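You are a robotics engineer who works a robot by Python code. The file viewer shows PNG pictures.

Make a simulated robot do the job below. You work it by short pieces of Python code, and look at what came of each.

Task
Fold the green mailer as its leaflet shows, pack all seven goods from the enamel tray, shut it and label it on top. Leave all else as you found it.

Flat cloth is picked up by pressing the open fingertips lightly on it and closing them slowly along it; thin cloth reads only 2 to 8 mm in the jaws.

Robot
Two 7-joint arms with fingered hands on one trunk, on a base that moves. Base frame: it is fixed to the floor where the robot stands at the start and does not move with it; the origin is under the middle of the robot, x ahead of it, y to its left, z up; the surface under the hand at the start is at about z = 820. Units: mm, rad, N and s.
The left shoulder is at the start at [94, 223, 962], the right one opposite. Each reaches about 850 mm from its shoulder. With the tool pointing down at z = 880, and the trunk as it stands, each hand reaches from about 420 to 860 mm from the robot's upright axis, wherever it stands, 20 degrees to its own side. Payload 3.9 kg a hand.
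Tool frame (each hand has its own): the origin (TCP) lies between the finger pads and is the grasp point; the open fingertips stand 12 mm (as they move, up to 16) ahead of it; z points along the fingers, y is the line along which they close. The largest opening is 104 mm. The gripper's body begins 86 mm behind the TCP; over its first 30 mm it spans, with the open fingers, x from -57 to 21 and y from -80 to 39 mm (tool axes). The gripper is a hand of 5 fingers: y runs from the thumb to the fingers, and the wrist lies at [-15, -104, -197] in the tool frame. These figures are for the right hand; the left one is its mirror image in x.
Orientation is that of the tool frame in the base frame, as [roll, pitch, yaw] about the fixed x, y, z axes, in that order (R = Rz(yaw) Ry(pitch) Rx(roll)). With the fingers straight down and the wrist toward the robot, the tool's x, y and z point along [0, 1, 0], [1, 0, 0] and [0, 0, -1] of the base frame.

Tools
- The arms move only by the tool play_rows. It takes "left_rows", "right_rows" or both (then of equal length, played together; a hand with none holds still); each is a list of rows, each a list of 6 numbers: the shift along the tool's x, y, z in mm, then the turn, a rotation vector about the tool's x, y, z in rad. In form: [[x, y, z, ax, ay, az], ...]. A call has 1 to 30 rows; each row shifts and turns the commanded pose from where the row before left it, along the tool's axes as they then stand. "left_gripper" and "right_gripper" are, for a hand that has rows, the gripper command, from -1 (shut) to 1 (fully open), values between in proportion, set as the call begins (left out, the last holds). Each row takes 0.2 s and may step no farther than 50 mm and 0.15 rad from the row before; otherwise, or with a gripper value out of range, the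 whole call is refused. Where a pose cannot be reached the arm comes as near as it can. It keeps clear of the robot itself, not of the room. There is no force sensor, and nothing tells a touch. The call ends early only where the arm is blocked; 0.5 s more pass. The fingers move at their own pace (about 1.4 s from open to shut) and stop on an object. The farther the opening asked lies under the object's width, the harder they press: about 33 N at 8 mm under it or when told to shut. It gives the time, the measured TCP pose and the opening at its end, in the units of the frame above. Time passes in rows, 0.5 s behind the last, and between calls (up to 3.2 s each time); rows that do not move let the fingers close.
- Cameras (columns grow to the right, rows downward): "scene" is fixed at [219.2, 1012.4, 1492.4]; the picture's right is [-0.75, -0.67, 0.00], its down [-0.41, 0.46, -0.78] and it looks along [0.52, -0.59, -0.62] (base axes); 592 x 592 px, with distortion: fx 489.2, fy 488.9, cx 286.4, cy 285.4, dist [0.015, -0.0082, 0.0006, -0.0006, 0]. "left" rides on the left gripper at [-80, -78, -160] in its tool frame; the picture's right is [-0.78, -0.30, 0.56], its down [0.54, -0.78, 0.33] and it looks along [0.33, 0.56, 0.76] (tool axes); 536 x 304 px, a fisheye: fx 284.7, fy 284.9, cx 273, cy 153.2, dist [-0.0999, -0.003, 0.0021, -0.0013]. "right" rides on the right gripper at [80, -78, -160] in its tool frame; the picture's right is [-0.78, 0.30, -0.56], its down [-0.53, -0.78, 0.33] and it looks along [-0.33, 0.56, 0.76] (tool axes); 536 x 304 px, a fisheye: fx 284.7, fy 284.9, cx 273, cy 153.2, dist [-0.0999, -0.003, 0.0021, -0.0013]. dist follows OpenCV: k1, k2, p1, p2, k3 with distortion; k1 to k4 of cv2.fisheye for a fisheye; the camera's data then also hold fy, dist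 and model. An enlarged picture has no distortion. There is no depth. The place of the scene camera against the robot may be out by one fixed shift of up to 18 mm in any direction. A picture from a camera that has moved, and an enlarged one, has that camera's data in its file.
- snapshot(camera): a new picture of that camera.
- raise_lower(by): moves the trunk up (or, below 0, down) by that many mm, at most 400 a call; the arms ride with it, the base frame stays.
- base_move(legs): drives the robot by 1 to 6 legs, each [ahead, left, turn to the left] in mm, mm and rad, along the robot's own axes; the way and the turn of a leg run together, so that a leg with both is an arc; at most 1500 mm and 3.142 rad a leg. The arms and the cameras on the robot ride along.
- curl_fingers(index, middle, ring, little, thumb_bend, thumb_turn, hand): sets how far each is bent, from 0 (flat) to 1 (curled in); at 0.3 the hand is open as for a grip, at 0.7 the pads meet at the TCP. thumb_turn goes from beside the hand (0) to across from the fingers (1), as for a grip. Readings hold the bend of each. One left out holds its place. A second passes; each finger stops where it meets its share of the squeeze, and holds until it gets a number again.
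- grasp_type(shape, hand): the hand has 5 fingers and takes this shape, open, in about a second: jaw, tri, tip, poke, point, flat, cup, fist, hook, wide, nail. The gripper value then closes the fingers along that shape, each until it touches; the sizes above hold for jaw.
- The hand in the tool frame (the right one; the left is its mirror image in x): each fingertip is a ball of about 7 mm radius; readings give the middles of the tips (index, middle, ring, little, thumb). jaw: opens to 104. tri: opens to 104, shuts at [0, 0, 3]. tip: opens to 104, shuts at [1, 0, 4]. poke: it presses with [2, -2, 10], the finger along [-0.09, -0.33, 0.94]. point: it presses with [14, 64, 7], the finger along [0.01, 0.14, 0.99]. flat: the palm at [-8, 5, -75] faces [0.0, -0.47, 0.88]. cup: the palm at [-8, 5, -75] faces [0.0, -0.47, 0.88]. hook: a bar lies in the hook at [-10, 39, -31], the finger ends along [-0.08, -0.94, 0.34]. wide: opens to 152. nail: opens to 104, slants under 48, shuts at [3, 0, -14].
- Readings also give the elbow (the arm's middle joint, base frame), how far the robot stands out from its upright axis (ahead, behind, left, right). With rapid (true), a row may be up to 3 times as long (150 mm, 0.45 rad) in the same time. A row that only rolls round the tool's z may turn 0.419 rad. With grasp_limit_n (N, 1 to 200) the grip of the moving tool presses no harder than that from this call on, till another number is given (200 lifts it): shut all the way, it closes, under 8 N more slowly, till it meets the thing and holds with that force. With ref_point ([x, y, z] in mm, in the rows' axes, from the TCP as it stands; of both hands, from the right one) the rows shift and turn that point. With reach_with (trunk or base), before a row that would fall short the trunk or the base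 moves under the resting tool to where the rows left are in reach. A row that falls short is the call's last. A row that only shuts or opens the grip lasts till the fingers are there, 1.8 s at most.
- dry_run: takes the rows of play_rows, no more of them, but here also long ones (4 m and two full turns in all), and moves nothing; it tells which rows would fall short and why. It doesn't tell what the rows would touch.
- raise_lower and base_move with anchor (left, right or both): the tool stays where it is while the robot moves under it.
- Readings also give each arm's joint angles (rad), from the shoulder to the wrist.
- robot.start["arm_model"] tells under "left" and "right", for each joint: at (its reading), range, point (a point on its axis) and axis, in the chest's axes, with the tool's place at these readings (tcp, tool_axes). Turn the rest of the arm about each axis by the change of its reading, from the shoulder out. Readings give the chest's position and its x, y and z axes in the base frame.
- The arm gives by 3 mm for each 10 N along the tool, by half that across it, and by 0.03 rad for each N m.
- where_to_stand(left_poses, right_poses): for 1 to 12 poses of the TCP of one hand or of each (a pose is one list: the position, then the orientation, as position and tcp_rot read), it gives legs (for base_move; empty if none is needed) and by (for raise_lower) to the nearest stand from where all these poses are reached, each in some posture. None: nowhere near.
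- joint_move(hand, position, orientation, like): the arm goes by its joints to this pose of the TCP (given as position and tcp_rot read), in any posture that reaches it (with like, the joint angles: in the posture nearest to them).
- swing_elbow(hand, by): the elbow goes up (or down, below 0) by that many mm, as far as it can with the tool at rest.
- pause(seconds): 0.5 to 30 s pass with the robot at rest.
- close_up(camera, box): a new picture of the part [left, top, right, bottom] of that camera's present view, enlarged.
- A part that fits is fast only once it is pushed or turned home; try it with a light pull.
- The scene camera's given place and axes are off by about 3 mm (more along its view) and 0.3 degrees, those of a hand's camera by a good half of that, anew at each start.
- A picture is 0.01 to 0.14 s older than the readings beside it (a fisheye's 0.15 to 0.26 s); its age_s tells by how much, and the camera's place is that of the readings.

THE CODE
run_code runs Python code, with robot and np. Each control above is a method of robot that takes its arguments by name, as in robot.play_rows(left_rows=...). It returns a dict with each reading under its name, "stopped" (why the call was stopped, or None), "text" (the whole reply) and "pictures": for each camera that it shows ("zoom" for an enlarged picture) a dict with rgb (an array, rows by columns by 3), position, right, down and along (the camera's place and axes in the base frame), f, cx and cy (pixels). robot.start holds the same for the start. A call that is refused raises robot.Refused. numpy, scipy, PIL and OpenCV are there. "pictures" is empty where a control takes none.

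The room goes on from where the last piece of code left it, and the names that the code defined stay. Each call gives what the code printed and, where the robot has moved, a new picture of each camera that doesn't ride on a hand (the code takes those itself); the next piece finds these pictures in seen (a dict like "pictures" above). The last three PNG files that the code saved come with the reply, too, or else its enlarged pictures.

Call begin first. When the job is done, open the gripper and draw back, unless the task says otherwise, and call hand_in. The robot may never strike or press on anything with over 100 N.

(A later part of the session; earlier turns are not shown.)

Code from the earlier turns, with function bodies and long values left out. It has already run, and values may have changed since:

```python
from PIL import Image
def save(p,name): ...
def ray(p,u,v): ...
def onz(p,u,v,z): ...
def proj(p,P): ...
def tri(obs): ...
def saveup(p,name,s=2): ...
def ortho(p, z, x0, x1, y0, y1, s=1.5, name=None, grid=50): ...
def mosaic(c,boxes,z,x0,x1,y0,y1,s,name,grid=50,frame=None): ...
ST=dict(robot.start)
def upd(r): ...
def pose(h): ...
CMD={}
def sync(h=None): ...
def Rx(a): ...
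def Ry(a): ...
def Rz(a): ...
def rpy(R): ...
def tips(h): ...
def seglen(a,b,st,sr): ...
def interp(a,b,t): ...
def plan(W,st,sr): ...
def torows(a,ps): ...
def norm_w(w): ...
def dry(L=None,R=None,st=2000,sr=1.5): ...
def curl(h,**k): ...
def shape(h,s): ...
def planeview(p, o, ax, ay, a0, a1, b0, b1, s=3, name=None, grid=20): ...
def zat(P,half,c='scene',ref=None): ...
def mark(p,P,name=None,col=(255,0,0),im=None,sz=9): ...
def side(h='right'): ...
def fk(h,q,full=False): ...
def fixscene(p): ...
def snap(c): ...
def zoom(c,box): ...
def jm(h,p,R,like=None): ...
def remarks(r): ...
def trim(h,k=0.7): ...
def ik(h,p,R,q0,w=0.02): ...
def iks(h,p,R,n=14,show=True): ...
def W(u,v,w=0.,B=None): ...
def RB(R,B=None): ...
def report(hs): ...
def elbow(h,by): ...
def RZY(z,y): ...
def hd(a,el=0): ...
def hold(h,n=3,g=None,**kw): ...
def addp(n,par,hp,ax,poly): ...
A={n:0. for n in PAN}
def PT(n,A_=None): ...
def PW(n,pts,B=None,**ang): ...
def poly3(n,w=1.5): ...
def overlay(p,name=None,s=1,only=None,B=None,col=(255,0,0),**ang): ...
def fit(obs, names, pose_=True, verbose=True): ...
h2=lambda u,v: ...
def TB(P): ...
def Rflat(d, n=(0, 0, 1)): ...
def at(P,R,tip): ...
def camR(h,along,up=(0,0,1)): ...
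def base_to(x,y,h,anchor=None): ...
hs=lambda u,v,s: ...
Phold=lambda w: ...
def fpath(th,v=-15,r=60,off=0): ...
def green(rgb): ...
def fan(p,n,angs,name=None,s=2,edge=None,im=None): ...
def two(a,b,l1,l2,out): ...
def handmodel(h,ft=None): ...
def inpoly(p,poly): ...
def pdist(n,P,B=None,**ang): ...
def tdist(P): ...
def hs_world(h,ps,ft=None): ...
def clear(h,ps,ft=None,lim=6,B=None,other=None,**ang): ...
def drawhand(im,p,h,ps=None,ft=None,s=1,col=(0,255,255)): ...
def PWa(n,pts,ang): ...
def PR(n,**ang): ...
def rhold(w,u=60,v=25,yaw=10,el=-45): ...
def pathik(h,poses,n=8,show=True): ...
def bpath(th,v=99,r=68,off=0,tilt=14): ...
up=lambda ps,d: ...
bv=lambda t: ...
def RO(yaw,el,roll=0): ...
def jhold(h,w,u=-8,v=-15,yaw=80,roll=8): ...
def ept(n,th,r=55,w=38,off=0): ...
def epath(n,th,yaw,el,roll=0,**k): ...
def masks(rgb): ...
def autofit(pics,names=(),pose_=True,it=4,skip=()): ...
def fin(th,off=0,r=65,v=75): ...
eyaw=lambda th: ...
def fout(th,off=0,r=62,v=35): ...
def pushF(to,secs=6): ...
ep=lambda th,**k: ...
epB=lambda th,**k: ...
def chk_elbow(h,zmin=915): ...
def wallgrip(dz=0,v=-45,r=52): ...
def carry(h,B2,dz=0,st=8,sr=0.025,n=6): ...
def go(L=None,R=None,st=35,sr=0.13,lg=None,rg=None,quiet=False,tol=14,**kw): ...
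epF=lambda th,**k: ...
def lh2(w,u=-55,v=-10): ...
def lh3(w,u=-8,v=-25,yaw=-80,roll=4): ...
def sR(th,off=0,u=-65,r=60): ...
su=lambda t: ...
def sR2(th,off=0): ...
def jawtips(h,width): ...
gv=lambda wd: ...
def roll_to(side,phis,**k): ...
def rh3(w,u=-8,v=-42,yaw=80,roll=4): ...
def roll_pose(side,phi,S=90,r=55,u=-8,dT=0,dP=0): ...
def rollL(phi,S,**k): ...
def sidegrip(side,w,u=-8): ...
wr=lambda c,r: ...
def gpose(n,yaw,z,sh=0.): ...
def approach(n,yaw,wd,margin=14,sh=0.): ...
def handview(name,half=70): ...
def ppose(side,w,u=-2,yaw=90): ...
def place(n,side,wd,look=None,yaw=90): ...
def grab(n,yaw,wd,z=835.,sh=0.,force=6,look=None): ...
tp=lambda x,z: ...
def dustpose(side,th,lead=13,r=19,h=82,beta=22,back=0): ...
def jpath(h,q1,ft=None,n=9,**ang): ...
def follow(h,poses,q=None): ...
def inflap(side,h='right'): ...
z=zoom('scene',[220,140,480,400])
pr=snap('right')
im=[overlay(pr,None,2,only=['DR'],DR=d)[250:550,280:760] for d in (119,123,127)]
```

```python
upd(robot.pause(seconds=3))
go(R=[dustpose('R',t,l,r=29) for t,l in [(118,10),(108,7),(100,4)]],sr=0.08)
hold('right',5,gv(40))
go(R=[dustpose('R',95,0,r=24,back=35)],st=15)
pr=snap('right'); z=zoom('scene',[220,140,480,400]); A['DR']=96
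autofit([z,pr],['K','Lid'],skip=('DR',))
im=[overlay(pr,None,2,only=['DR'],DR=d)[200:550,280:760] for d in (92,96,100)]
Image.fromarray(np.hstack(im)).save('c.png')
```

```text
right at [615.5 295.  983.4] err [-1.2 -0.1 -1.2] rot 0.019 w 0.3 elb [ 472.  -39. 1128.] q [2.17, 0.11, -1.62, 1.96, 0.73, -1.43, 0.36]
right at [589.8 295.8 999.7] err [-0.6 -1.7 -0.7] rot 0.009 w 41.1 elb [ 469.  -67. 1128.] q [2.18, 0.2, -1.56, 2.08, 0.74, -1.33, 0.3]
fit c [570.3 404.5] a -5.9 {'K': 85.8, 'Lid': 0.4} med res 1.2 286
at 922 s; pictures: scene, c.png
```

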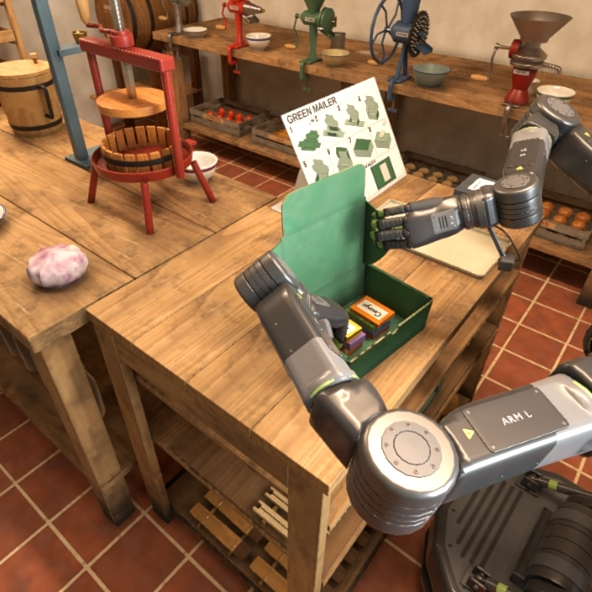

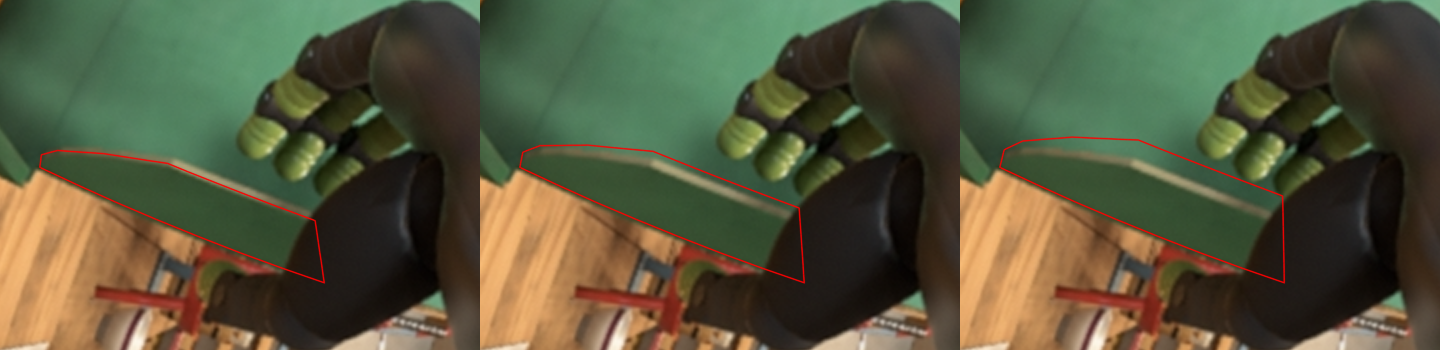

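```python
A['DR']=92
go(R=[dustpose('R',88,-5,r=24,back=100)],st=20)
hold('left',5,gv(44))
trim('left',1.0)
go(L=[up(CMD['left'],(0,0,45)),up(CMD['left'],(-20,10,95)),up(CMD['left'],(-130,20,130))],st=25)
z=zoom('scene',[220,140,480,400]); autofit([z],['K','Lid'],skip=('DR',)); overlay(z,'z.png',2)
p,R=sidegrip('R',48,u=-25); rh=(p,Rz(6)@R)
print(rh[0],clear('right',rh,jawtips('right',44)),'|',clear('right',up(rh,(0,0,60)),jawtips('right',44),lim=15),'|',clear('right',up(rh,(-20,0,95)),jawtips('right',44),lim=15))
q1,e=ik('right',*up(rh,(-40,-15,110)),np.array([2.17,1.15,-1.6,1.54,0.82,1.64,-2.01])); print(q1,e)
iks('right',*up(rh,(-40,-15,110)))
```

```text
right at [ 530.2  289.4 1026.4] err [ 0.4  0.3 -0.9] rot 0.005 w 41.1 elb [ 453. -109. 1144.] q [2.22, 0.33, -1.47, 2.28, 0.81, -1.22, 0.25]
left at [425.7 536.8 998.7] err [-3.1  0.2  0.9] rot 0.003 w 44.4 elb [ 227.  745. 1038.] q [2.18, 1.43, -1.37, 1.87, -0.69, 1.81, 2.13]
fit c [571.3 401.7] a -5.8 {'K': 84.9, 'Lid': 0.7} med res 0.6 150
[534.9 290.3 868. ] DR:palm -5 | DR:palm -4, DR:lit1 11 | 
[ 1.7  0.2 -0.9  1.8 -1.6  1.5 -3. ] 14.75639806805033
0.66 [1.89, 0.3, -1.14, 1.78, 1.79, -1.35, -0.03] [ 482.3 -102.3 1047. ]
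0.60 [1.83, 0.28, -1.08, 1.78, 1.74, -1.41, -0.02] [ 485.5  -94.9 1031.6]
0.55 [1.79, 0.26, -1.03, 1.78, 1.71, -1.46, -0.01] [ 487.5  -88.4 1019.9]
0.33 [2.64, 0.28, -2.05, 1.78, -0.44, 0.72, 2.55] [ 385.5  -96.8 1242.5]
0.24 [2.48, 0.35, -1.85, 1.78, -0.72, 0.82, 2.76] [ 413.9 -114.9 1204.2]
0.10 [2.33, 0.37, -1.68, 1.78, -0.92, 0.93, 2.9] [ 435.8 -122.7 1167.7]
0.03 [2.94, 0.05, -2.44, 1.78, -2.79, -0.7, -1.22] [ 316.3  -24.3 1302.1]
0.03 [2.21, 0.38, -1.53, 1.78, -1.05, 1.03, 2.98] [ 451.1 -123.8 1137.1]
at 928 s; pictures: scene, z.png
```

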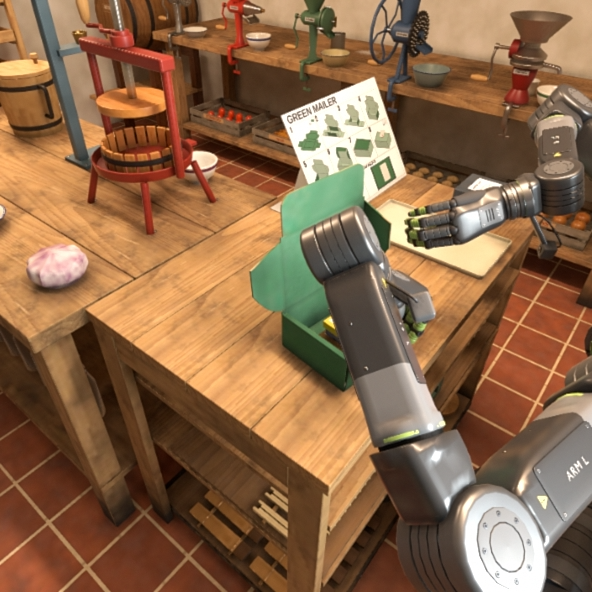

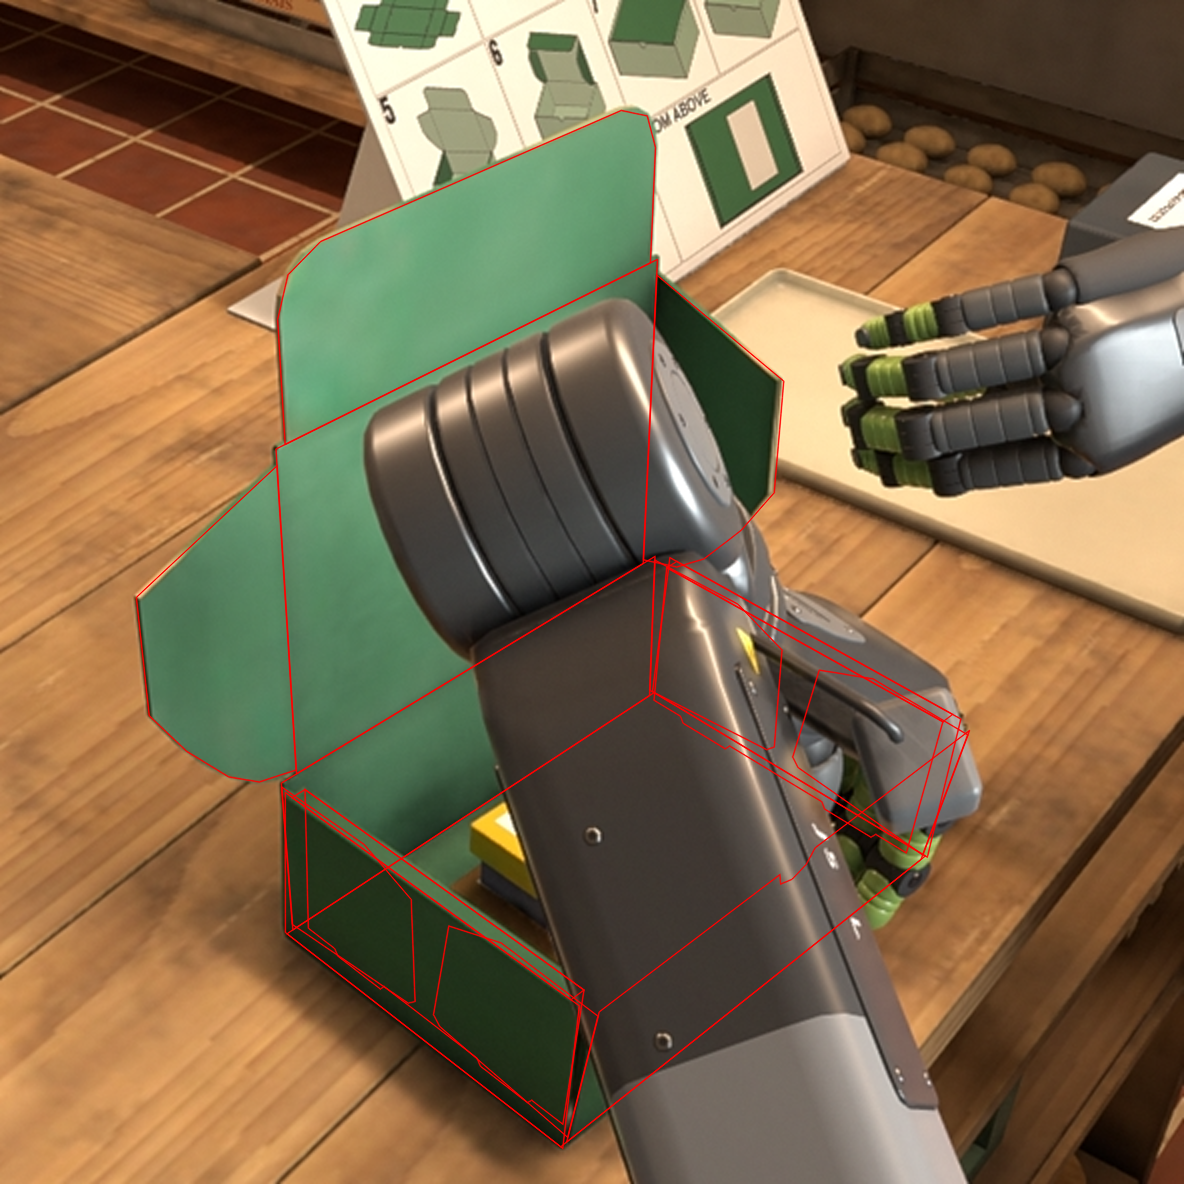

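```python
p,R=sidegrip('R',50,u=-47); rh=(p,Rz(6)@R)
for d in [(0,0,0),(0,0,30),(0,0,60),(-20,-10,95)]: print(clear('right',up(rh,d),jawtips('right',44),lim=15))
hov=up(rh,(-40,-20,120))
for t in np.linspace(0,1,6): print(clear('right',interp(CMD['right'],hov,t),jawtips('right',44),lim=20,other=(CMD['left'],None)))
dry(R=[hov])
```

```text
DR:palm 15









every row is in reach
right fingertips at the last pose, as now bent (base frame): [[466.0, 299.0, 985.0], [483.0, 299.0, 985.0], [500.0, 299.0, 988.0], [514.0, 301.0, 1001.0], [473.0, 244.0, 987.0]]
at 928 s; pictures: scene
```

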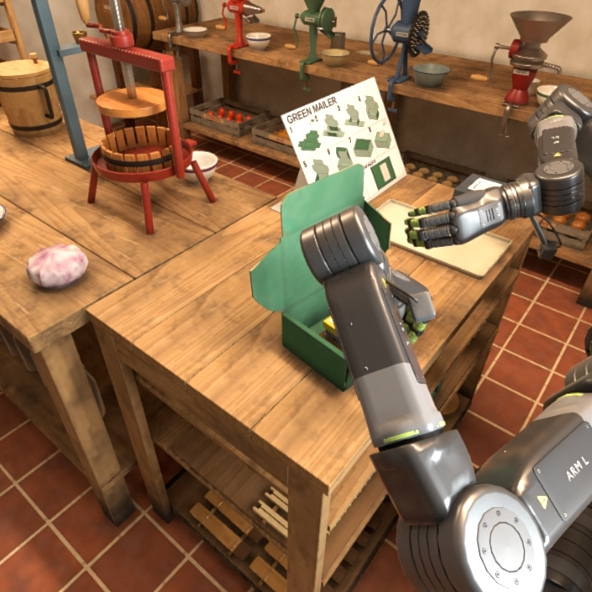

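```python
go(R=[hov])
go(L=[up(CMD['left'],(-20,-30,0))])
base_to(95,630,np.radians(-4.5),anchor='right')
report(['left','right'])
```

```text
right at [472.4 272.3 989.8] err [-0.6 -0.3 -0.2] rot 0.007 w 41.1 elb [ 469. -118. 1090.] q [2.01, 0.36, -1.25, 1.85, 1.9, -1.24, -0.0]
left at [405.7 507.1 998.1] err [-3.1  0.5  0.3] rot 0.002 w 44.4 elb [ 225.  747. 1033.] q [2.21, 1.44, -1.34, 1.99, -0.64, 1.76, 2.24]
[] None [98.8, 629.2, -0.091]
left at [436.7 908.3 997.7] err [0. 0. 0.] rot 0.000 w 44.4 elb [ 279. 1162. 1032.] q [2.21, 1.44, -1.34, 1.98, -0.64, 1.76, 2.24]
right at [471.1 270.  989.8] err [-1.9 -2.6 -0.2] rot 0.016 w 41.1 elb [ 243.   87. 1019.] q [1.84, 1.26, -1.0, 1.7, 2.28, -1.82, -0.91]
at 941 s; pictures: scene
```

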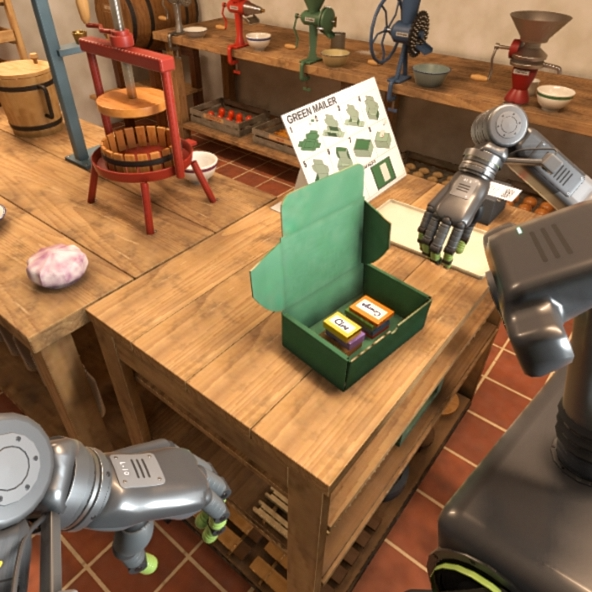

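```python
sync()
z=zoom('scene',[220,140,480,400]); autofit([z],['K','Lid','DR'])
p,R=sidegrip('R',50,u=-47); rh=(p,Rz(6)@R)
go(R=[up(rh,(-5,0,80)),up(rh,(0,0,30)),rh],rg=gv(42),st=20)
hold('right',6,-1); report(['right'])
z=zoom('scene',[220,140,480,400]); autofit([z],['K','Lid'],skip=('DR',)); overlay(z,'z.png',2)
ap=dustpose('L',0,4,r=25,back=85); ap2=up(ap,(-30,30,40)); print(ap[0])
q1,e=ik('left',ap2[0],ap2[1],np.array([2.28,0.5,-2.0,1.13,-0.19,1.65,-0.28])); print(q1,e)
iks('left',*ap2)
```

```text
fit c [571.7 401.3] a -5.5 {'K': 84.4, 'Lid': 1.3, 'DR': 94.5} med res 0.8 312
right at [514.3 292.6 869.8] err [ 0.3  0.8 -0.2] rot 0.005 w 42.8 elb [253.  91. 982.] q [1.57, 1.22, -1.07, 1.74, 2.13, -1.57, -1.08]
right at [514.1 292.9 869.8] err [ 0.1  1.1 -0.2] rot 0.008 w 0.2 elb [255.  93. 983.] q [1.57, 1.22, -1.07, 1.74, 2.13, -1.58, -1.08]
fit c [572.  399.9] a -5.6 {'K': 85.1, 'Lid': 0.5} med res 0.6 259
[ 678.7  603.6 1013.9]
[ 2.   0.4 -1.6  0.9 -0.1  1.8  0.5] 0.07796401109482419
0.21 [2.02, 0.45, -1.55, 0.89, -0.14, 1.8, 0.46] [ 501.3  942.9 1069.6]
0.19 [1.92, 0.44, -1.31, 0.89, -0.31, 1.82, 0.56] [ 506.8  939.2 1044.6]
0.19 [1.92, 0.44, -1.3, 0.89, -0.31, 1.82, 0.56] [ 506.8  939.1 1044.2]
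0.16 [1.87, 0.42, -1.16, 0.89, -0.41, 1.84, 0.62] [ 509.8  934.2 1030. ]
0.15 [1.83, 0.4, -1.08, 0.89, -0.48, 1.86, 0.65] [ 511.4  930.3 1021.6]
0.03 [1.68, 0.28, -0.61, 0.89, 2.32, -1.98, -2.32] [518.3 896.8 981.5]
0.00 [1.67, 0.25, -0.54, 0.89, 2.26, -2.01, -2.29] [519. 889. 976.]
0.00 [2.25, 0.39, -2.12, 0.89, -2.86, -1.82, -2.92] [ 487.   929.3 1127.3]
0.00 [2.25, 0.39, -2.12, 0.89, -2.86, -1.82, -2.92] [ 487.   929.3 1127.4]
0.00 [2.25, 0.39, -2.12, 0.89, -2.86, -1.82, -2.92] [ 487.   929.3 1127.3]
0.00 [2.25, 0.39, -2.12, 0.89, -2.86, -1.82, -2.92] [ 487.1  929.2 1127.3]
at 947 s; pictures: scene, z.png
```

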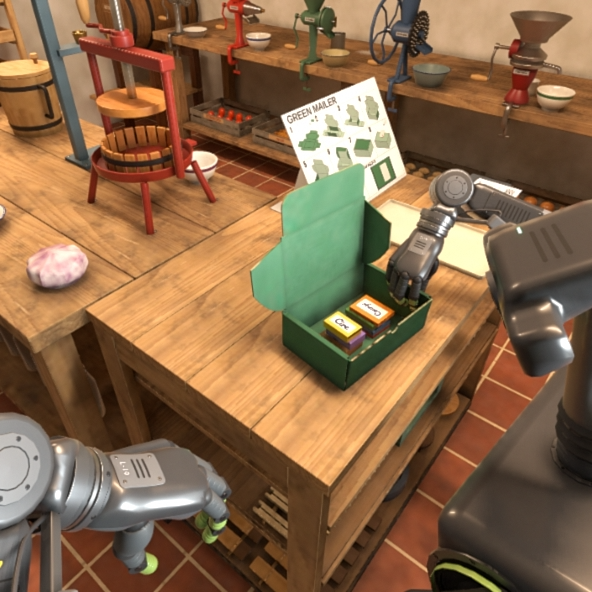

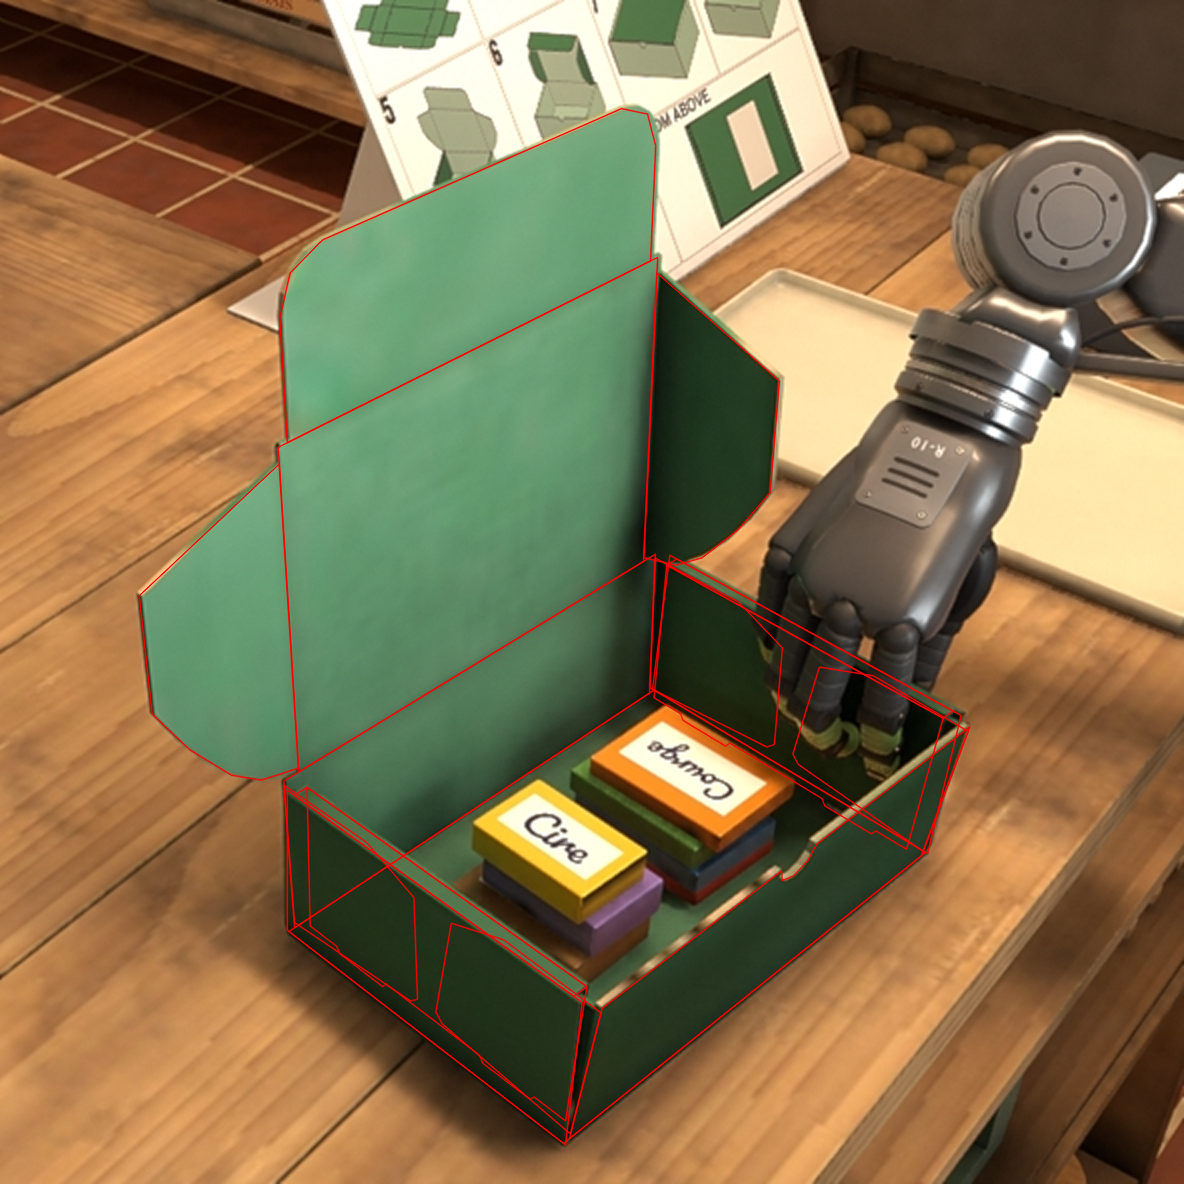

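```python
q1,e=ik('left',ap2[0],ap2[1],np.array([2.2,0.45,-1.95,0.9,0.16,1.75,0.26]),w=0.002); print(q1,e)
jpath('left',q1,n=6)
jm('left',*ap2,like=q1)
seq=[ap]+[dustpose('L',t,l,r=25) for t,l in [(0,6),(0,13),(30,13),(60,13),(90,13),(124,13)]]
dry(L=seq)
for t in [60,90,110,125]: print(clear('left',dustpose('L',t,13,r=26),jawtips('left',0),lim=-3,other=(pose('right'),None),DL=t))
```

```text
[ 2.1  0.4 -1.7  0.9 -0.   1.8  0.4] 0.009508351362741418
0.00 [436. 907. 999.] elb [ 280. 1161. 1033.] hand xmax 536 zmin 988 
0.20 [ 484.  870. 1017.] elb [ 337. 1137. 1054.] hand xmax 611 zmin 1003 
0.40 [ 531.  822. 1030.] elb [ 389. 1102. 1070.] hand xmax 680 zmin 1013 
0.60 [ 576.  764. 1040.] elb [ 435. 1056. 1081.] hand xmax 739 zmin 1021 
0.80 [ 616.  700. 1047.] elb [ 471. 1002. 1087.] hand xmax 787 zmin 1031 
1.00 [ 649.  634. 1054.] elb [ 497.  942. 1087.] hand xmax 820 zmin 1011 
[] None
[ 649.4  635.2 1052.8] [2.094, 0.456, -1.686, 0.916, -0.037, 1.782, 0.421]
every row is in reach
left fingertips at the last pose, as now bent (base frame): [[666.0, 461.0, 976.0], [672.0, 465.0, 991.0], [675.0, 466.0, 1007.0], [674.0, 461.0, 1027.0], [629.0, 506.0, 985.0]]
at 950 s; pictures: scene
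```

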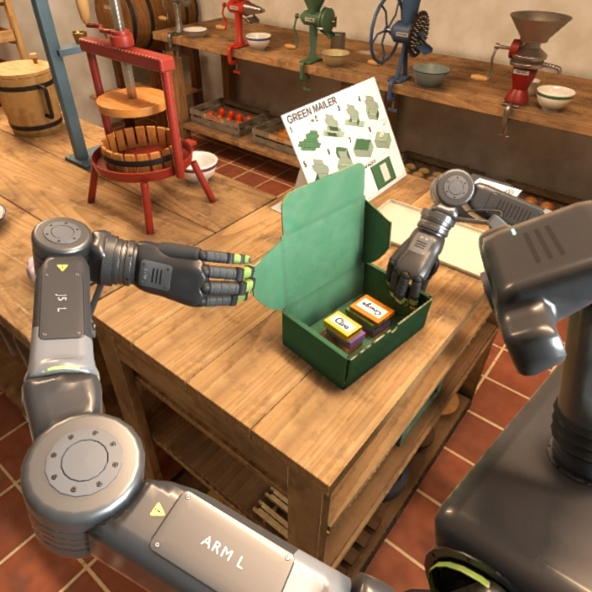

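```python
go(L=[ap],st=20,lg=gv(44))
go(L=[dustpose('L',0,6,r=25)],st=15)
hold('left',6,-1,grasp_limit_n=200); report(['left'])
A.update(K=87,Lid=0)
go(L=[dustpose('L',t,l,r=25) for t,l in [(0,12),(10,13),(20,13),(30,13),(40,13),(50,13),(60,13)]],sr=0.08)
A['DL']=62
z=zoom('scene',[220,140,480,400]); pl=snap('left'); autofit([z,pl],['K','Lid'],skip=('DR','DL'))
overlay(z,'z.png',2); overlay(pl,'r.png',2); inflap('L','left')
```

```text
left at [ 677.3  601.6 1015.7] err [-1.4 -2.   1.8] rot 0.004 w 44.4 elb [ 518.  895. 1060.] q [2.01, 0.29, -1.69, 0.68, -0.07, 1.85, 0.35]
left at [673.  523.3 982. ] err [-0.9 -1.8  0.3] rot 0.009 w 44.4 elb [ 520.  850. 1047.] q [1.96, 0.17, -1.72, 0.68, -0.07, 1.69, 0.32]
left at [673.2 523.7 982.1] err [-0.7 -1.4  0.4] rot 0.010 w 0.0 elb [ 517.  854. 1051.] q [1.96, 0.17, -1.72, 0.68, -0.07, 1.69, 0.31]
left at [642.1 511.1 983.4] err [-1.7 -2.3  0.1] rot 0.006 w 0.0 elb [ 433.  939. 1209.] q [2.58, 0.39, -2.21, 1.99, 0.0, -0.24, 0.96]
fit c [569.4 399.9] a -4.0 {'K': 85.9, 'Lid': -2.8} med res 0.9 330
[[229.3 133.    9.1]
 [244.6 127.2   9.8]
 [260.6 125.1   9.9]
 [280.1 133.   10.5]
 [235.3 133.3  -1.1]]
y axis in flap [-0.  -0.2  1. ]
at 961 s; pictures: scene, z.png, r.png
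```

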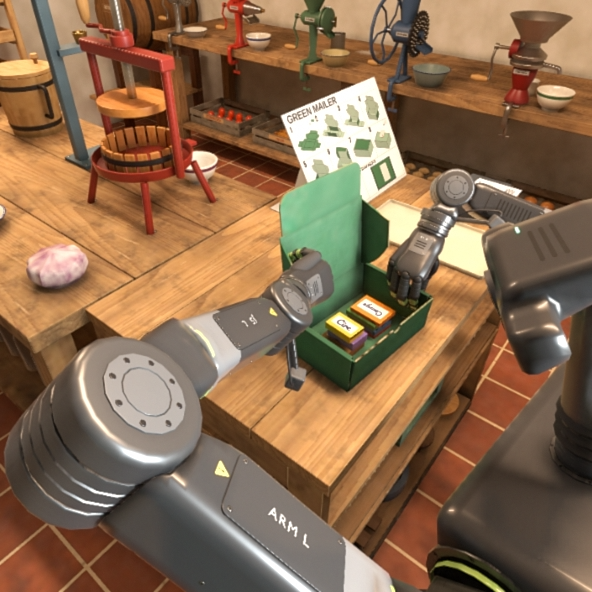

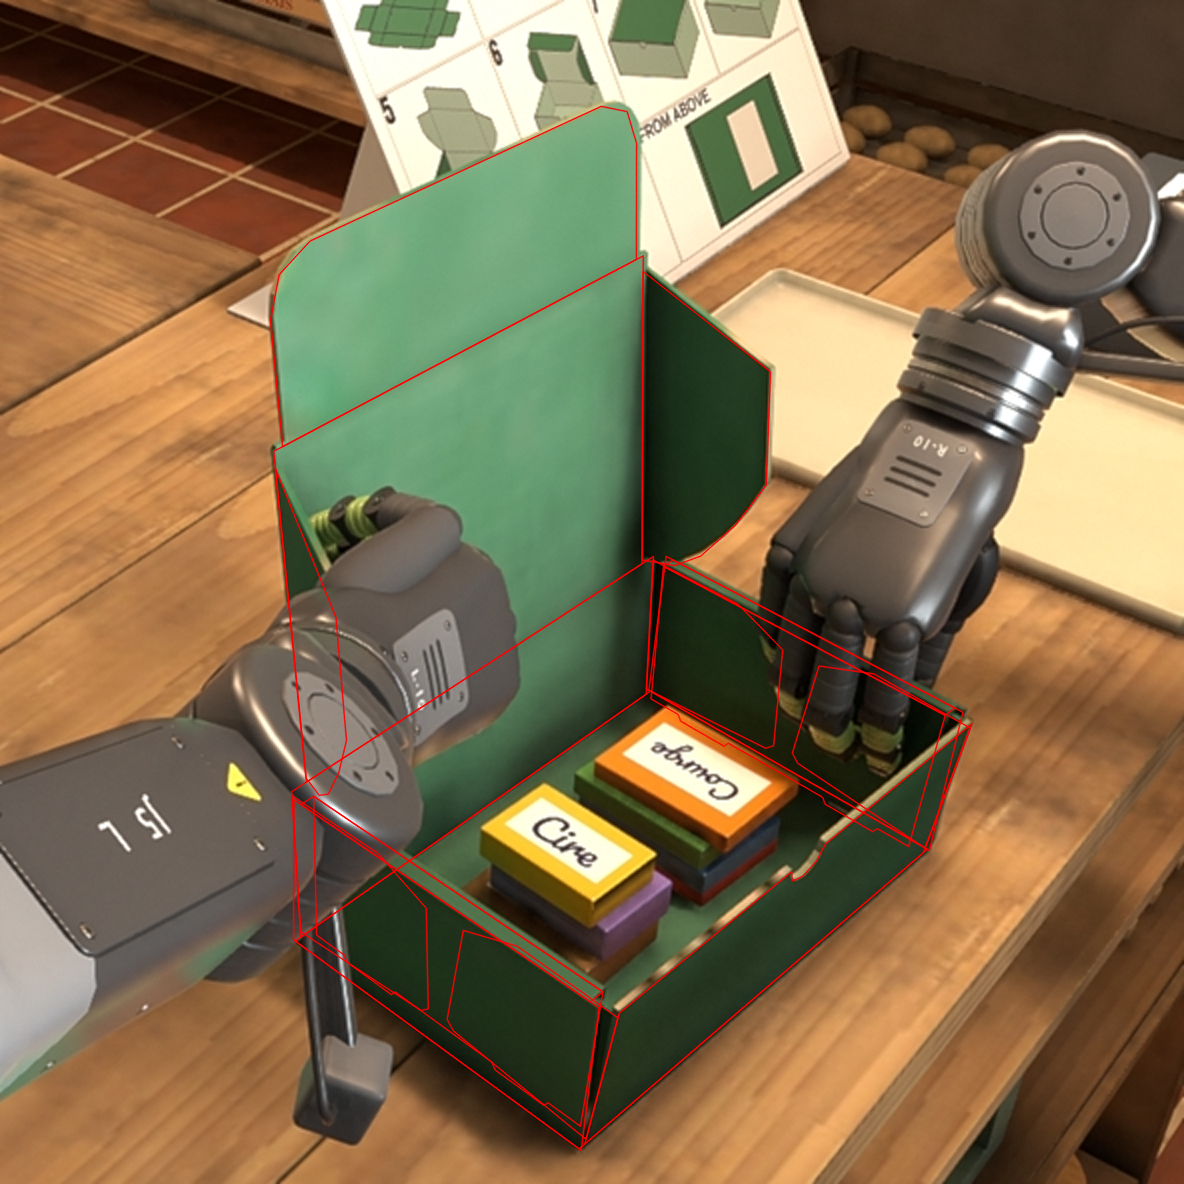

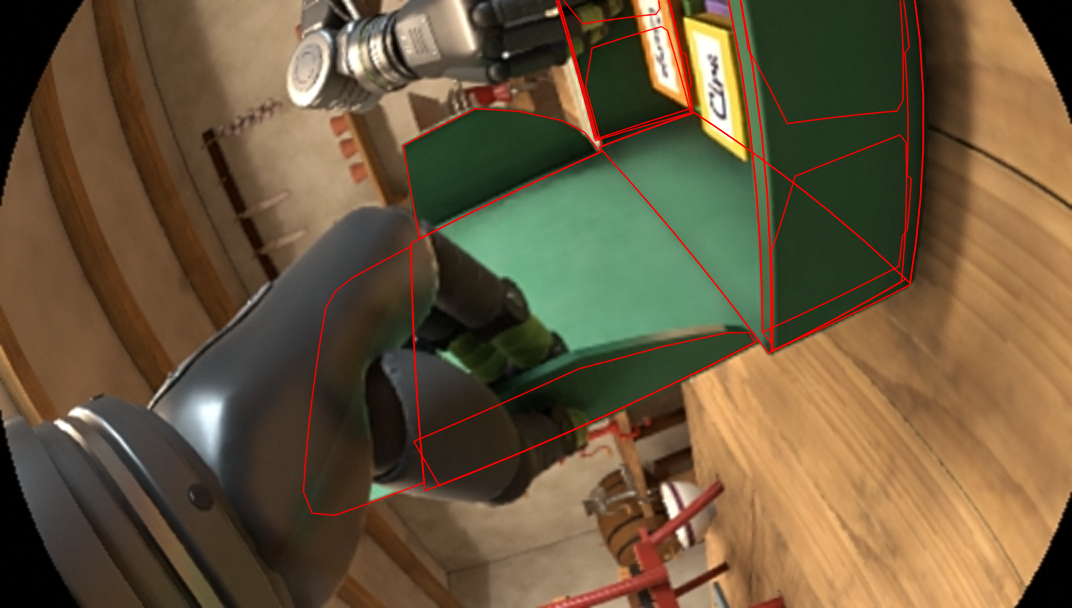

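```python
A.update(K=86,Lid=-1)
go(L=[dustpose('L',t,l,r=26.5) for t,l in [(70,11),(80,11),(90,11),(100,11),(110,11),(121,11)]],sr=0.08)
A['DL']=124
pl=snap('left'); z=zoom('scene',[220,140,480,400]); autofit([z,pl],['K','Lid'],skip=('DR','DL'))
overlay(pl,'r.png',2); inflap('L','left')
im=[overlay(pl,None,2,only=['DL'],DL=d)[250:550,330:810] for d in (120,124,128)]
Image.fromarray(np.hstack(im)).save('c.png')
```

```text
left at [638.6 486.1 985.7] err [-1.3  0.1  1.8] rot 0.017 w 0.0 elb [ 414.  733. 1218.] q [2.58, -0.24, -2.0, 1.6, 1.18, -1.33, 0.66]
fit c [567.4 399.5] a -2.7 {'K': 84.3, 'Lid': 1.1} med res 0.7 156
[[231.7 134.4   5.4]
 [247.7 127.8   4.8]
 [264.6 125.7   5.4]
 [282.5 131.2   4.7]
 [238.1 133.9  -6. ]]
y axis in flap [-0.  -0.1  1. ]
at 964 s; pictures: scene, r.png, c.png
```

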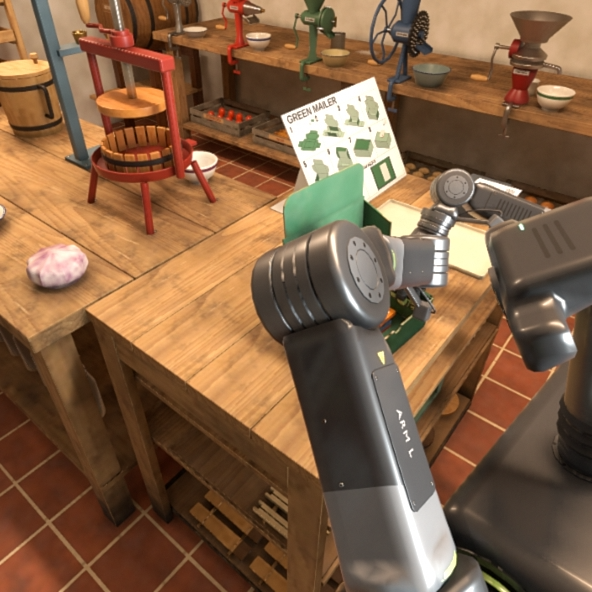

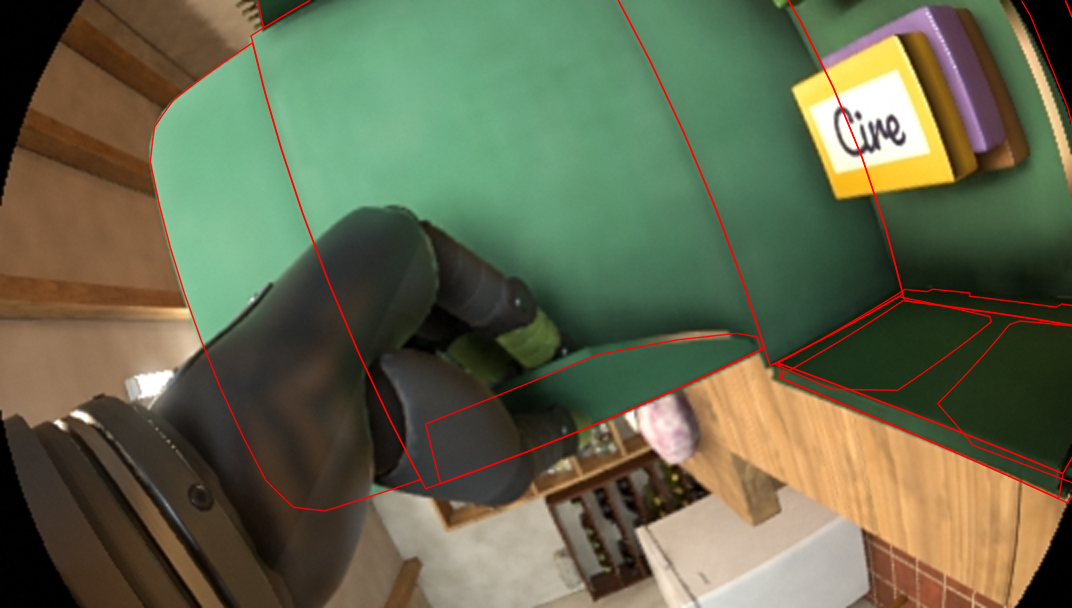

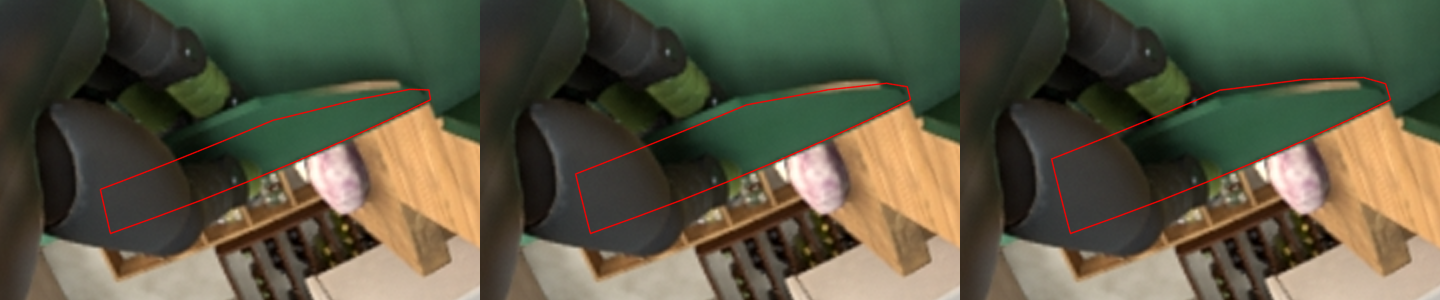

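```python
upd(robot.pause(seconds=6))
go(L=[dustpose('L',t,l,r=27) for t,l in [(116,9),(108,7),(99,4)]],sr=0.08)
hold('left',5,gv(40))
go(L=[dustpose('L',94,0,r=24,back=35)],st=15)
pl=snap('left'); A['DL']=94
go(L=[dustpose('L',85,-10,r=24,back=100)],st=20)
z=zoom('scene',[220,140,480,400]); 
autofit([z,pl],['K','Lid'],skip=('DR','DL'))
im=[overlay(pl,None,2,only=['DL'],DL=d)[200:550,330:810] for d in (90,94,98)]
Image.fromarray(np.hstack(im)).save('c.png'); overlay(z,'z.png',2)
```

```text
left at [632.3 495.3 985.3] err [-1.  -2.8  1.4] rot 0.017 w 0.0 elb [ 459.  852. 1203.] q [2.48, 0.13, -1.92, 1.96, 0.79, -1.04, 0.55]
left at [ 602.8  498.9 1001. ] err [-2.  -1.3  1.6] rot 0.008 w 41.2 elb [ 449.  886. 1206.] q [2.5, 0.24, -1.88, 2.08, 0.76, -0.95, 0.5]
left at [ 553.   533.  1028.6] err [ 1.6 -0.7  0.4] rot 0.004 w 41.2 elb [ 417.  983. 1203.] q [2.58, 0.55, -1.87, 2.27, 0.81, -0.57, 0.3]
fit c [568.6 400.4] a -3.9 {'K': 85.8, 'Lid': -0.0} med res 0.8 290
at 978 s; pictures: scene, c.png, z.png
```

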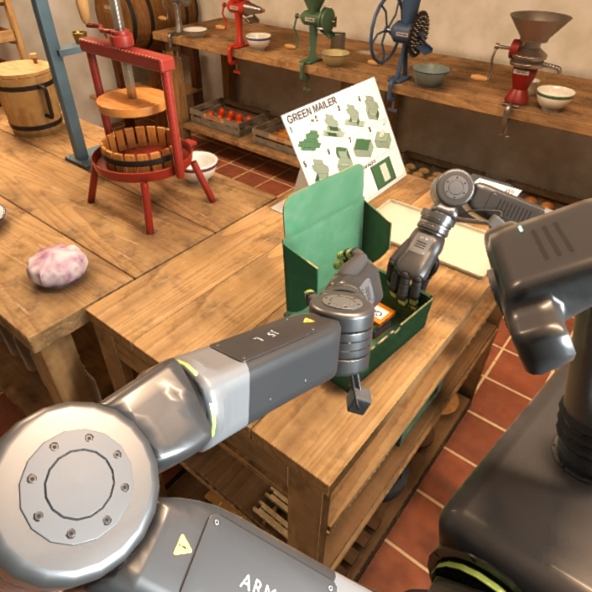

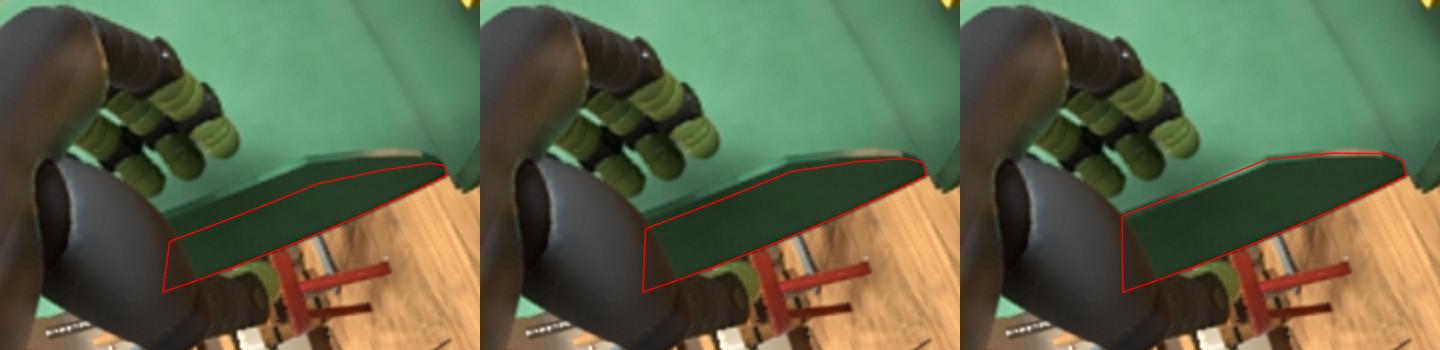

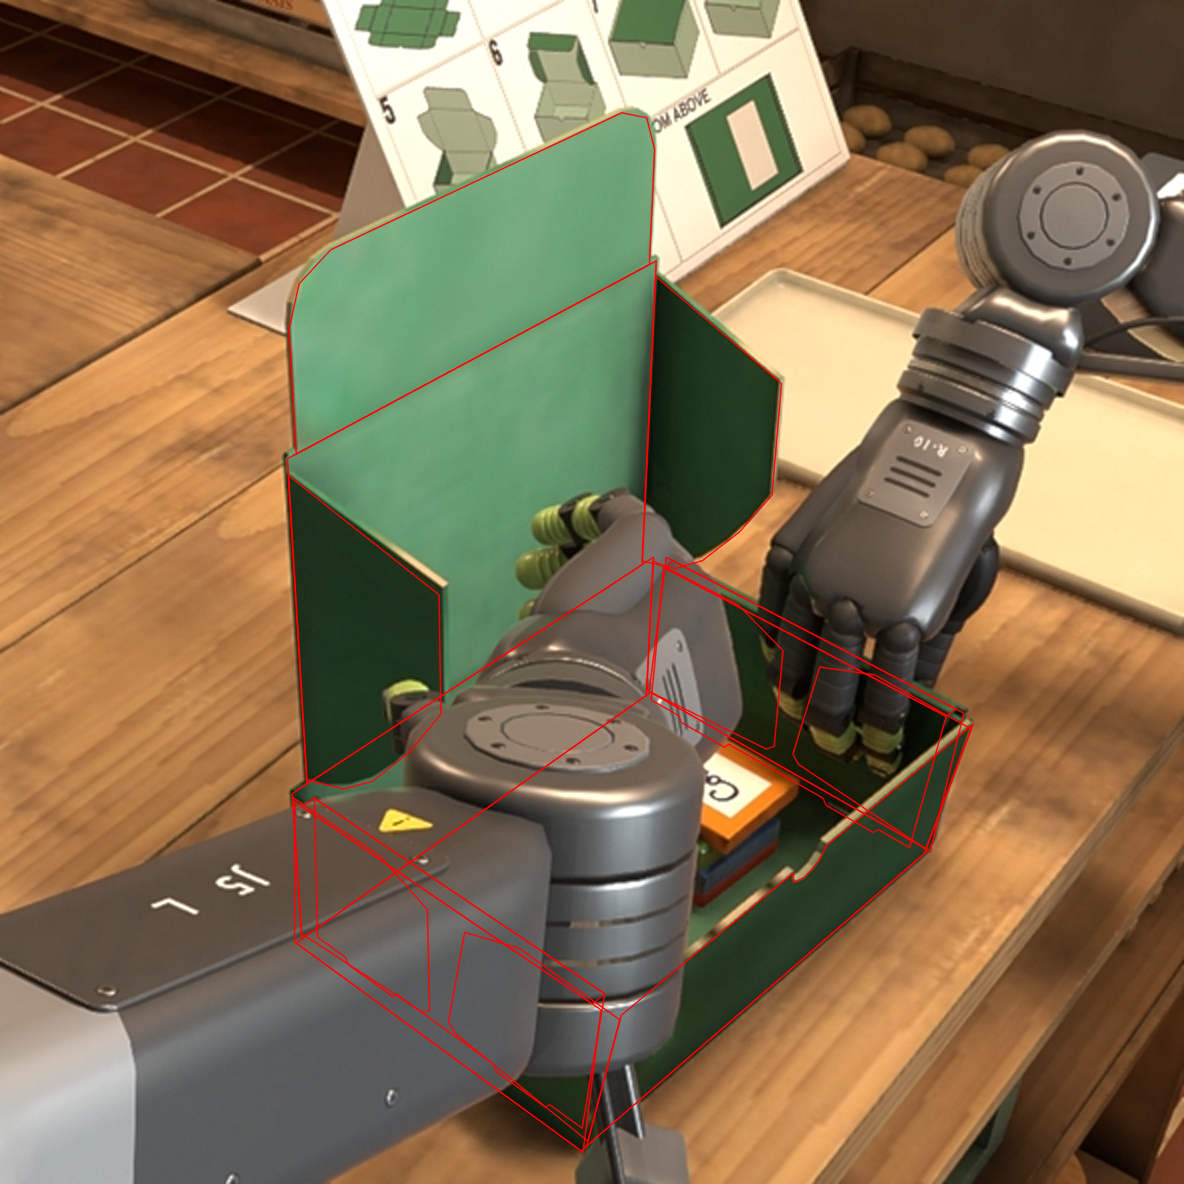

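```python
A.update(DL=96,DR=92)
def tuckpose(h,th,lead=12,r=22,v=0,beta=25,back=0,**ang):
    s=1 if h=='left' else -1
    z=np.array([-np.cos(np.radians(beta)),-s*np.sin(np.radians(beta)),0]); Rl=RZY(z,(0,0,1))
    R=PR('T',**{**ang,'T':th+lead})@Rl
    P=PW('T',(303+r,v,1.5),**{**ang,'T':th})
    return (P-R[:,2]*(3.3+back),R)
import contextlib
@contextlib.contextmanager
def stand(x,y,hdg,dz=0):
    c0,a0=ST['chest position'],ST['chest axes']; X,Y,H=ST['robot x, y, heading']
    Rr=Rz(hdg-np.degrees(H)); ST['chest position']=(Rr@(np.array(c0)-[X,Y,0])+[x,y,dz]).tolist(); ST['chest axes']=(np.array(a0)@Rr.T).tolist()
    try: yield
    finally: ST['chest position'],ST['chest axes']=c0,a0
print(ST['chest position'],ST['chest axes'])
for h,ys in (('right',(250,400,550)),('left',(400,630))):
  for y in ys:
    for beta in (20,40):
      for dz in (100,240):
        v=0
        seq=[tuckpose(h,0,12,beta=beta,back=60)]+[tuckpose(h,t,12,beta=beta) for t in (0,20,40,60,80,95)]
        with stand(100,y,-4,dz):
            res=pathik(h,seq,n=6,show=False)
        if res and res[0][0]: print(h,y,beta,dz,'%.2f'%res[0][1],np.round(res[0][2][0],2).tolist(),np.round(res[0][2][-1],2).tolist(),res[0][3][0],res[0][3][-1])
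        else: print(h,y,beta,dz,'no',len(res))
```

```text
[137.4, 627.5, 1013.2] [[0.9686, -0.0859, -0.2332], [0.0886, 0.9961, 0.0011], [0.2322, -0.0217, 0.9724]]
right 250 20 100 no 0
right 250 20 240 no 0
right 250 40 100 no 3
right 250 40 240 0.00 [1.95, -0.1, -1.74, 0.69, -0.53, 1.58, 0.49] [2.02, -0.12, -2.19, 1.83, -2.86, 1.04, 1.94] [ 484.9   51.8 1287.2] [ 482.6   54.8 1300.3]
right 400 20 100 no 0
right 400 20 240 0.00 [2.08, 0.08, -1.87, 0.85, -0.61, 1.75, 0.64] [2.11, 0.02, -2.36, 2.1, -2.86, 1.33, 2.29] [ 477.   144.3 1327.8] [ 477.4  157.6 1329.5]
right 400 40 100 0.14 [2.2, 0.19, -1.77, 0.76, -0.39, 1.87, 0.5] [1.71, 0.58, -1.44, 2.24, -2.58, 1.16, 1.04] [ 459.6  108.5 1224.1] [ 433.1   -9.7 1078.8]
right 400 40 240 no 3
right 550 20 100 no 0
right 550 20 240 no 4
right 550 40 100 0.00 [2.37, 0.36, -2.32, 0.75, -0.1, 2.01, 0.14] [1.4, 1.07, -1.07, 2.31, -2.29, 0.9, 0.59] [ 424.8  202.6 1258.1] [ 305.6   33.5 1043.8]
right 550 40 240 0.19 [2.02, 0.54, -1.86, 0.97, -0.55, 1.81, 0.2] [0.58, 0.8, -0.58, 2.21, -2.56, 0.85, 0.19] [ 436.   151.7 1299. ] [ 240.5   89.9 1025.7]
left 400 20 100 0.00 [2.39, 0.06, -2.25, 0.66, -0.2, 2.01, 0.47] [1.94, 0.58, -1.7, 2.33, -2.67, 1.4, 1.54] [ 470.3  601.3 1276.6] [ 483.7  761.  1140.8]
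left 400 20 240 no 3
left 400 40 100 0.09 [2.21, 0.33, -1.79, 0.83, -0.4, 1.92, 0.44] [1.54, 0.79, -1.25, 2.32, -2.5, 1.09, 0.85] [ 488.4  685.  1225.9] [ 442.4  820.3 1048.6]
left 400 40 240 0.04 [1.79, 0.43, -1.38, 1.05, -0.85, 1.81, 0.5] [0.66, 0.55, -0.75, 2.21, -2.82, 1.02, 0.31] [ 503.7  716.5 1245.7] [333.6 769.4 992. ]
left 630 20 100 no 0
left 630 20 240 no 0
left 630 40 100 no 0
left 630 40 240 no 0
at 978 s; pictures: none, as the robot has not moved
```

```python
import time
def srch(h,ys,betas,dzs,v,Lid,x=105,hdg=-4,n=5,ths=(0,20,40,60,80,92)):
  for y in ys:
    for beta in betas:
      for dz in dzs:
        seq=[tuckpose(h,0,12,beta=beta,back=60,v=v,Lid=Lid)]+[tuckpose(h,t,12,beta=beta,v=v,Lid=Lid) for t in ths]
        with stand(x,y,hdg,dz):
            res=pathik(h,seq,n=n,show=False)
        if res and res[0][0]: print(h,Lid,y,beta,dz,'%.2f'%res[0][1],np.round(res[0][2][0],2).tolist(),np.round(res[0][2][-1],2).tolist(),res[0][3][0],res[0][3][-1])
        else: print(h,Lid,y,beta,dz,'no',len(res))
t0=time.time()
srch('left',(400,),(45,55),(60,160),30,0)
srch('right',(400,),(45,55),(60,160),-30,0)
srch('right',(300,420),(20,35),(0,120),-30,30)
print(time.time()-t0)
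```

```text
left 0 400 45 60 0.01 [2.24, 0.39, -1.77, 0.79, -0.34, 2.0, 0.4] [1.7, 0.94, -1.22, 2.29, -2.12, 0.99, 0.64] [ 485.3  704.6 1192.8] [ 421.6  855.  1050.6]
left 0 400 45 160 0.20 [2.1, 0.5, -1.78, 1.02, -0.44, 1.81, 0.32] [1.2, 0.89, -1.04, 2.3, -2.42, 0.96, 0.55] [ 489.9  737.6 1247.5] [ 398.   848.9 1050.7]
left 0 400 55 60 0.05 [2.17, 0.47, -1.71, 0.84, -0.29, 1.96, 0.32] [1.68, 0.98, -1.19, 2.2, -1.86, 0.87, 0.29] [ 486.4  728.6 1169.5] [ 410.   865.3 1049.5]
left 0 400 55 160 0.21 [2.02, 0.56, -1.74, 1.02, -0.38, 1.8, 0.2] [1.3, 0.97, -1.11, 2.22, -2.13, 0.78, 0.25] [ 488.3  754.1 1224. ] [ 392.1  864.8 1076.5]
right 0 400 45 60 0.08 [2.23, 0.28, -1.74, 0.77, -0.34, 1.92, 0.47] [1.79, 0.72, -1.32, 2.24, -2.25, 1.07, 0.83] [ 454.    81.7 1192.5] [ 411.   -46.3 1064. ]
right 0 400 45 160 0.26 [2.09, 0.38, -1.75, 1.0, -0.44, 1.73, 0.4] [1.35, 0.7, -1.22, 2.26, -2.56, 1.06, 0.73] [ 458.1   47.4 1246.6] [ 391.4  -40.1 1054.8]
right 0 400 55 60 0.15 [2.16, 0.37, -1.68, 0.85, -0.29, 1.86, 0.38] [1.74, 0.78, -1.26, 2.18, -2.03, 0.94, 0.5] [ 452.7   52.5 1169.5] [ 397.7  -60.2 1053.5]
right 0 400 55 160 0.31 [2.01, 0.45, -1.71, 1.03, -0.38, 1.7, 0.27] [1.34, 0.76, -1.17, 2.19, -2.31, 0.91, 0.43] [ 454.3   26.7 1222.5] [ 378.5  -55.1 1059.2]
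right 30 300 20 0 0.17 [2.53, 0.15, -1.51, 1.39, -0.8, 1.57, 1.16] [2.4, -0.16, -1.99, 2.22, -2.69, 1.8, 2.1] [ 406.4   26.4 1222.5] [ 439.5  122.4 1177.9]
right 30 300 20 120 0.00 [2.35, 0.21, -1.57, 1.7, -0.99, 1.34, 1.28] [2.14, -0.34, -2.28, 2.11, -2.86, 1.93, 2.28] [ 439.9    3.7 1291. ] [ 465.   175.8 1210.5]
right 30 300 35 0 0.00 [2.42, 0.33, -1.44, 1.54, -0.8, 1.43, 0.99] [2.4, 0.03, -2.02, 2.34, -2.86, 1.57, 1.88] [ 416.7  -31.6 1188.5] [ 441.9   59.9 1181. ]
right 30 300 35 120 no 2
right 30 420 20 0 no 2
right 30 420 20 120 no 3
right 30 420 35 0 no 3
right 30 420 35 120 no 3
45.35842156410217
at 978 s; pictures: none, as the robot has not moved
```

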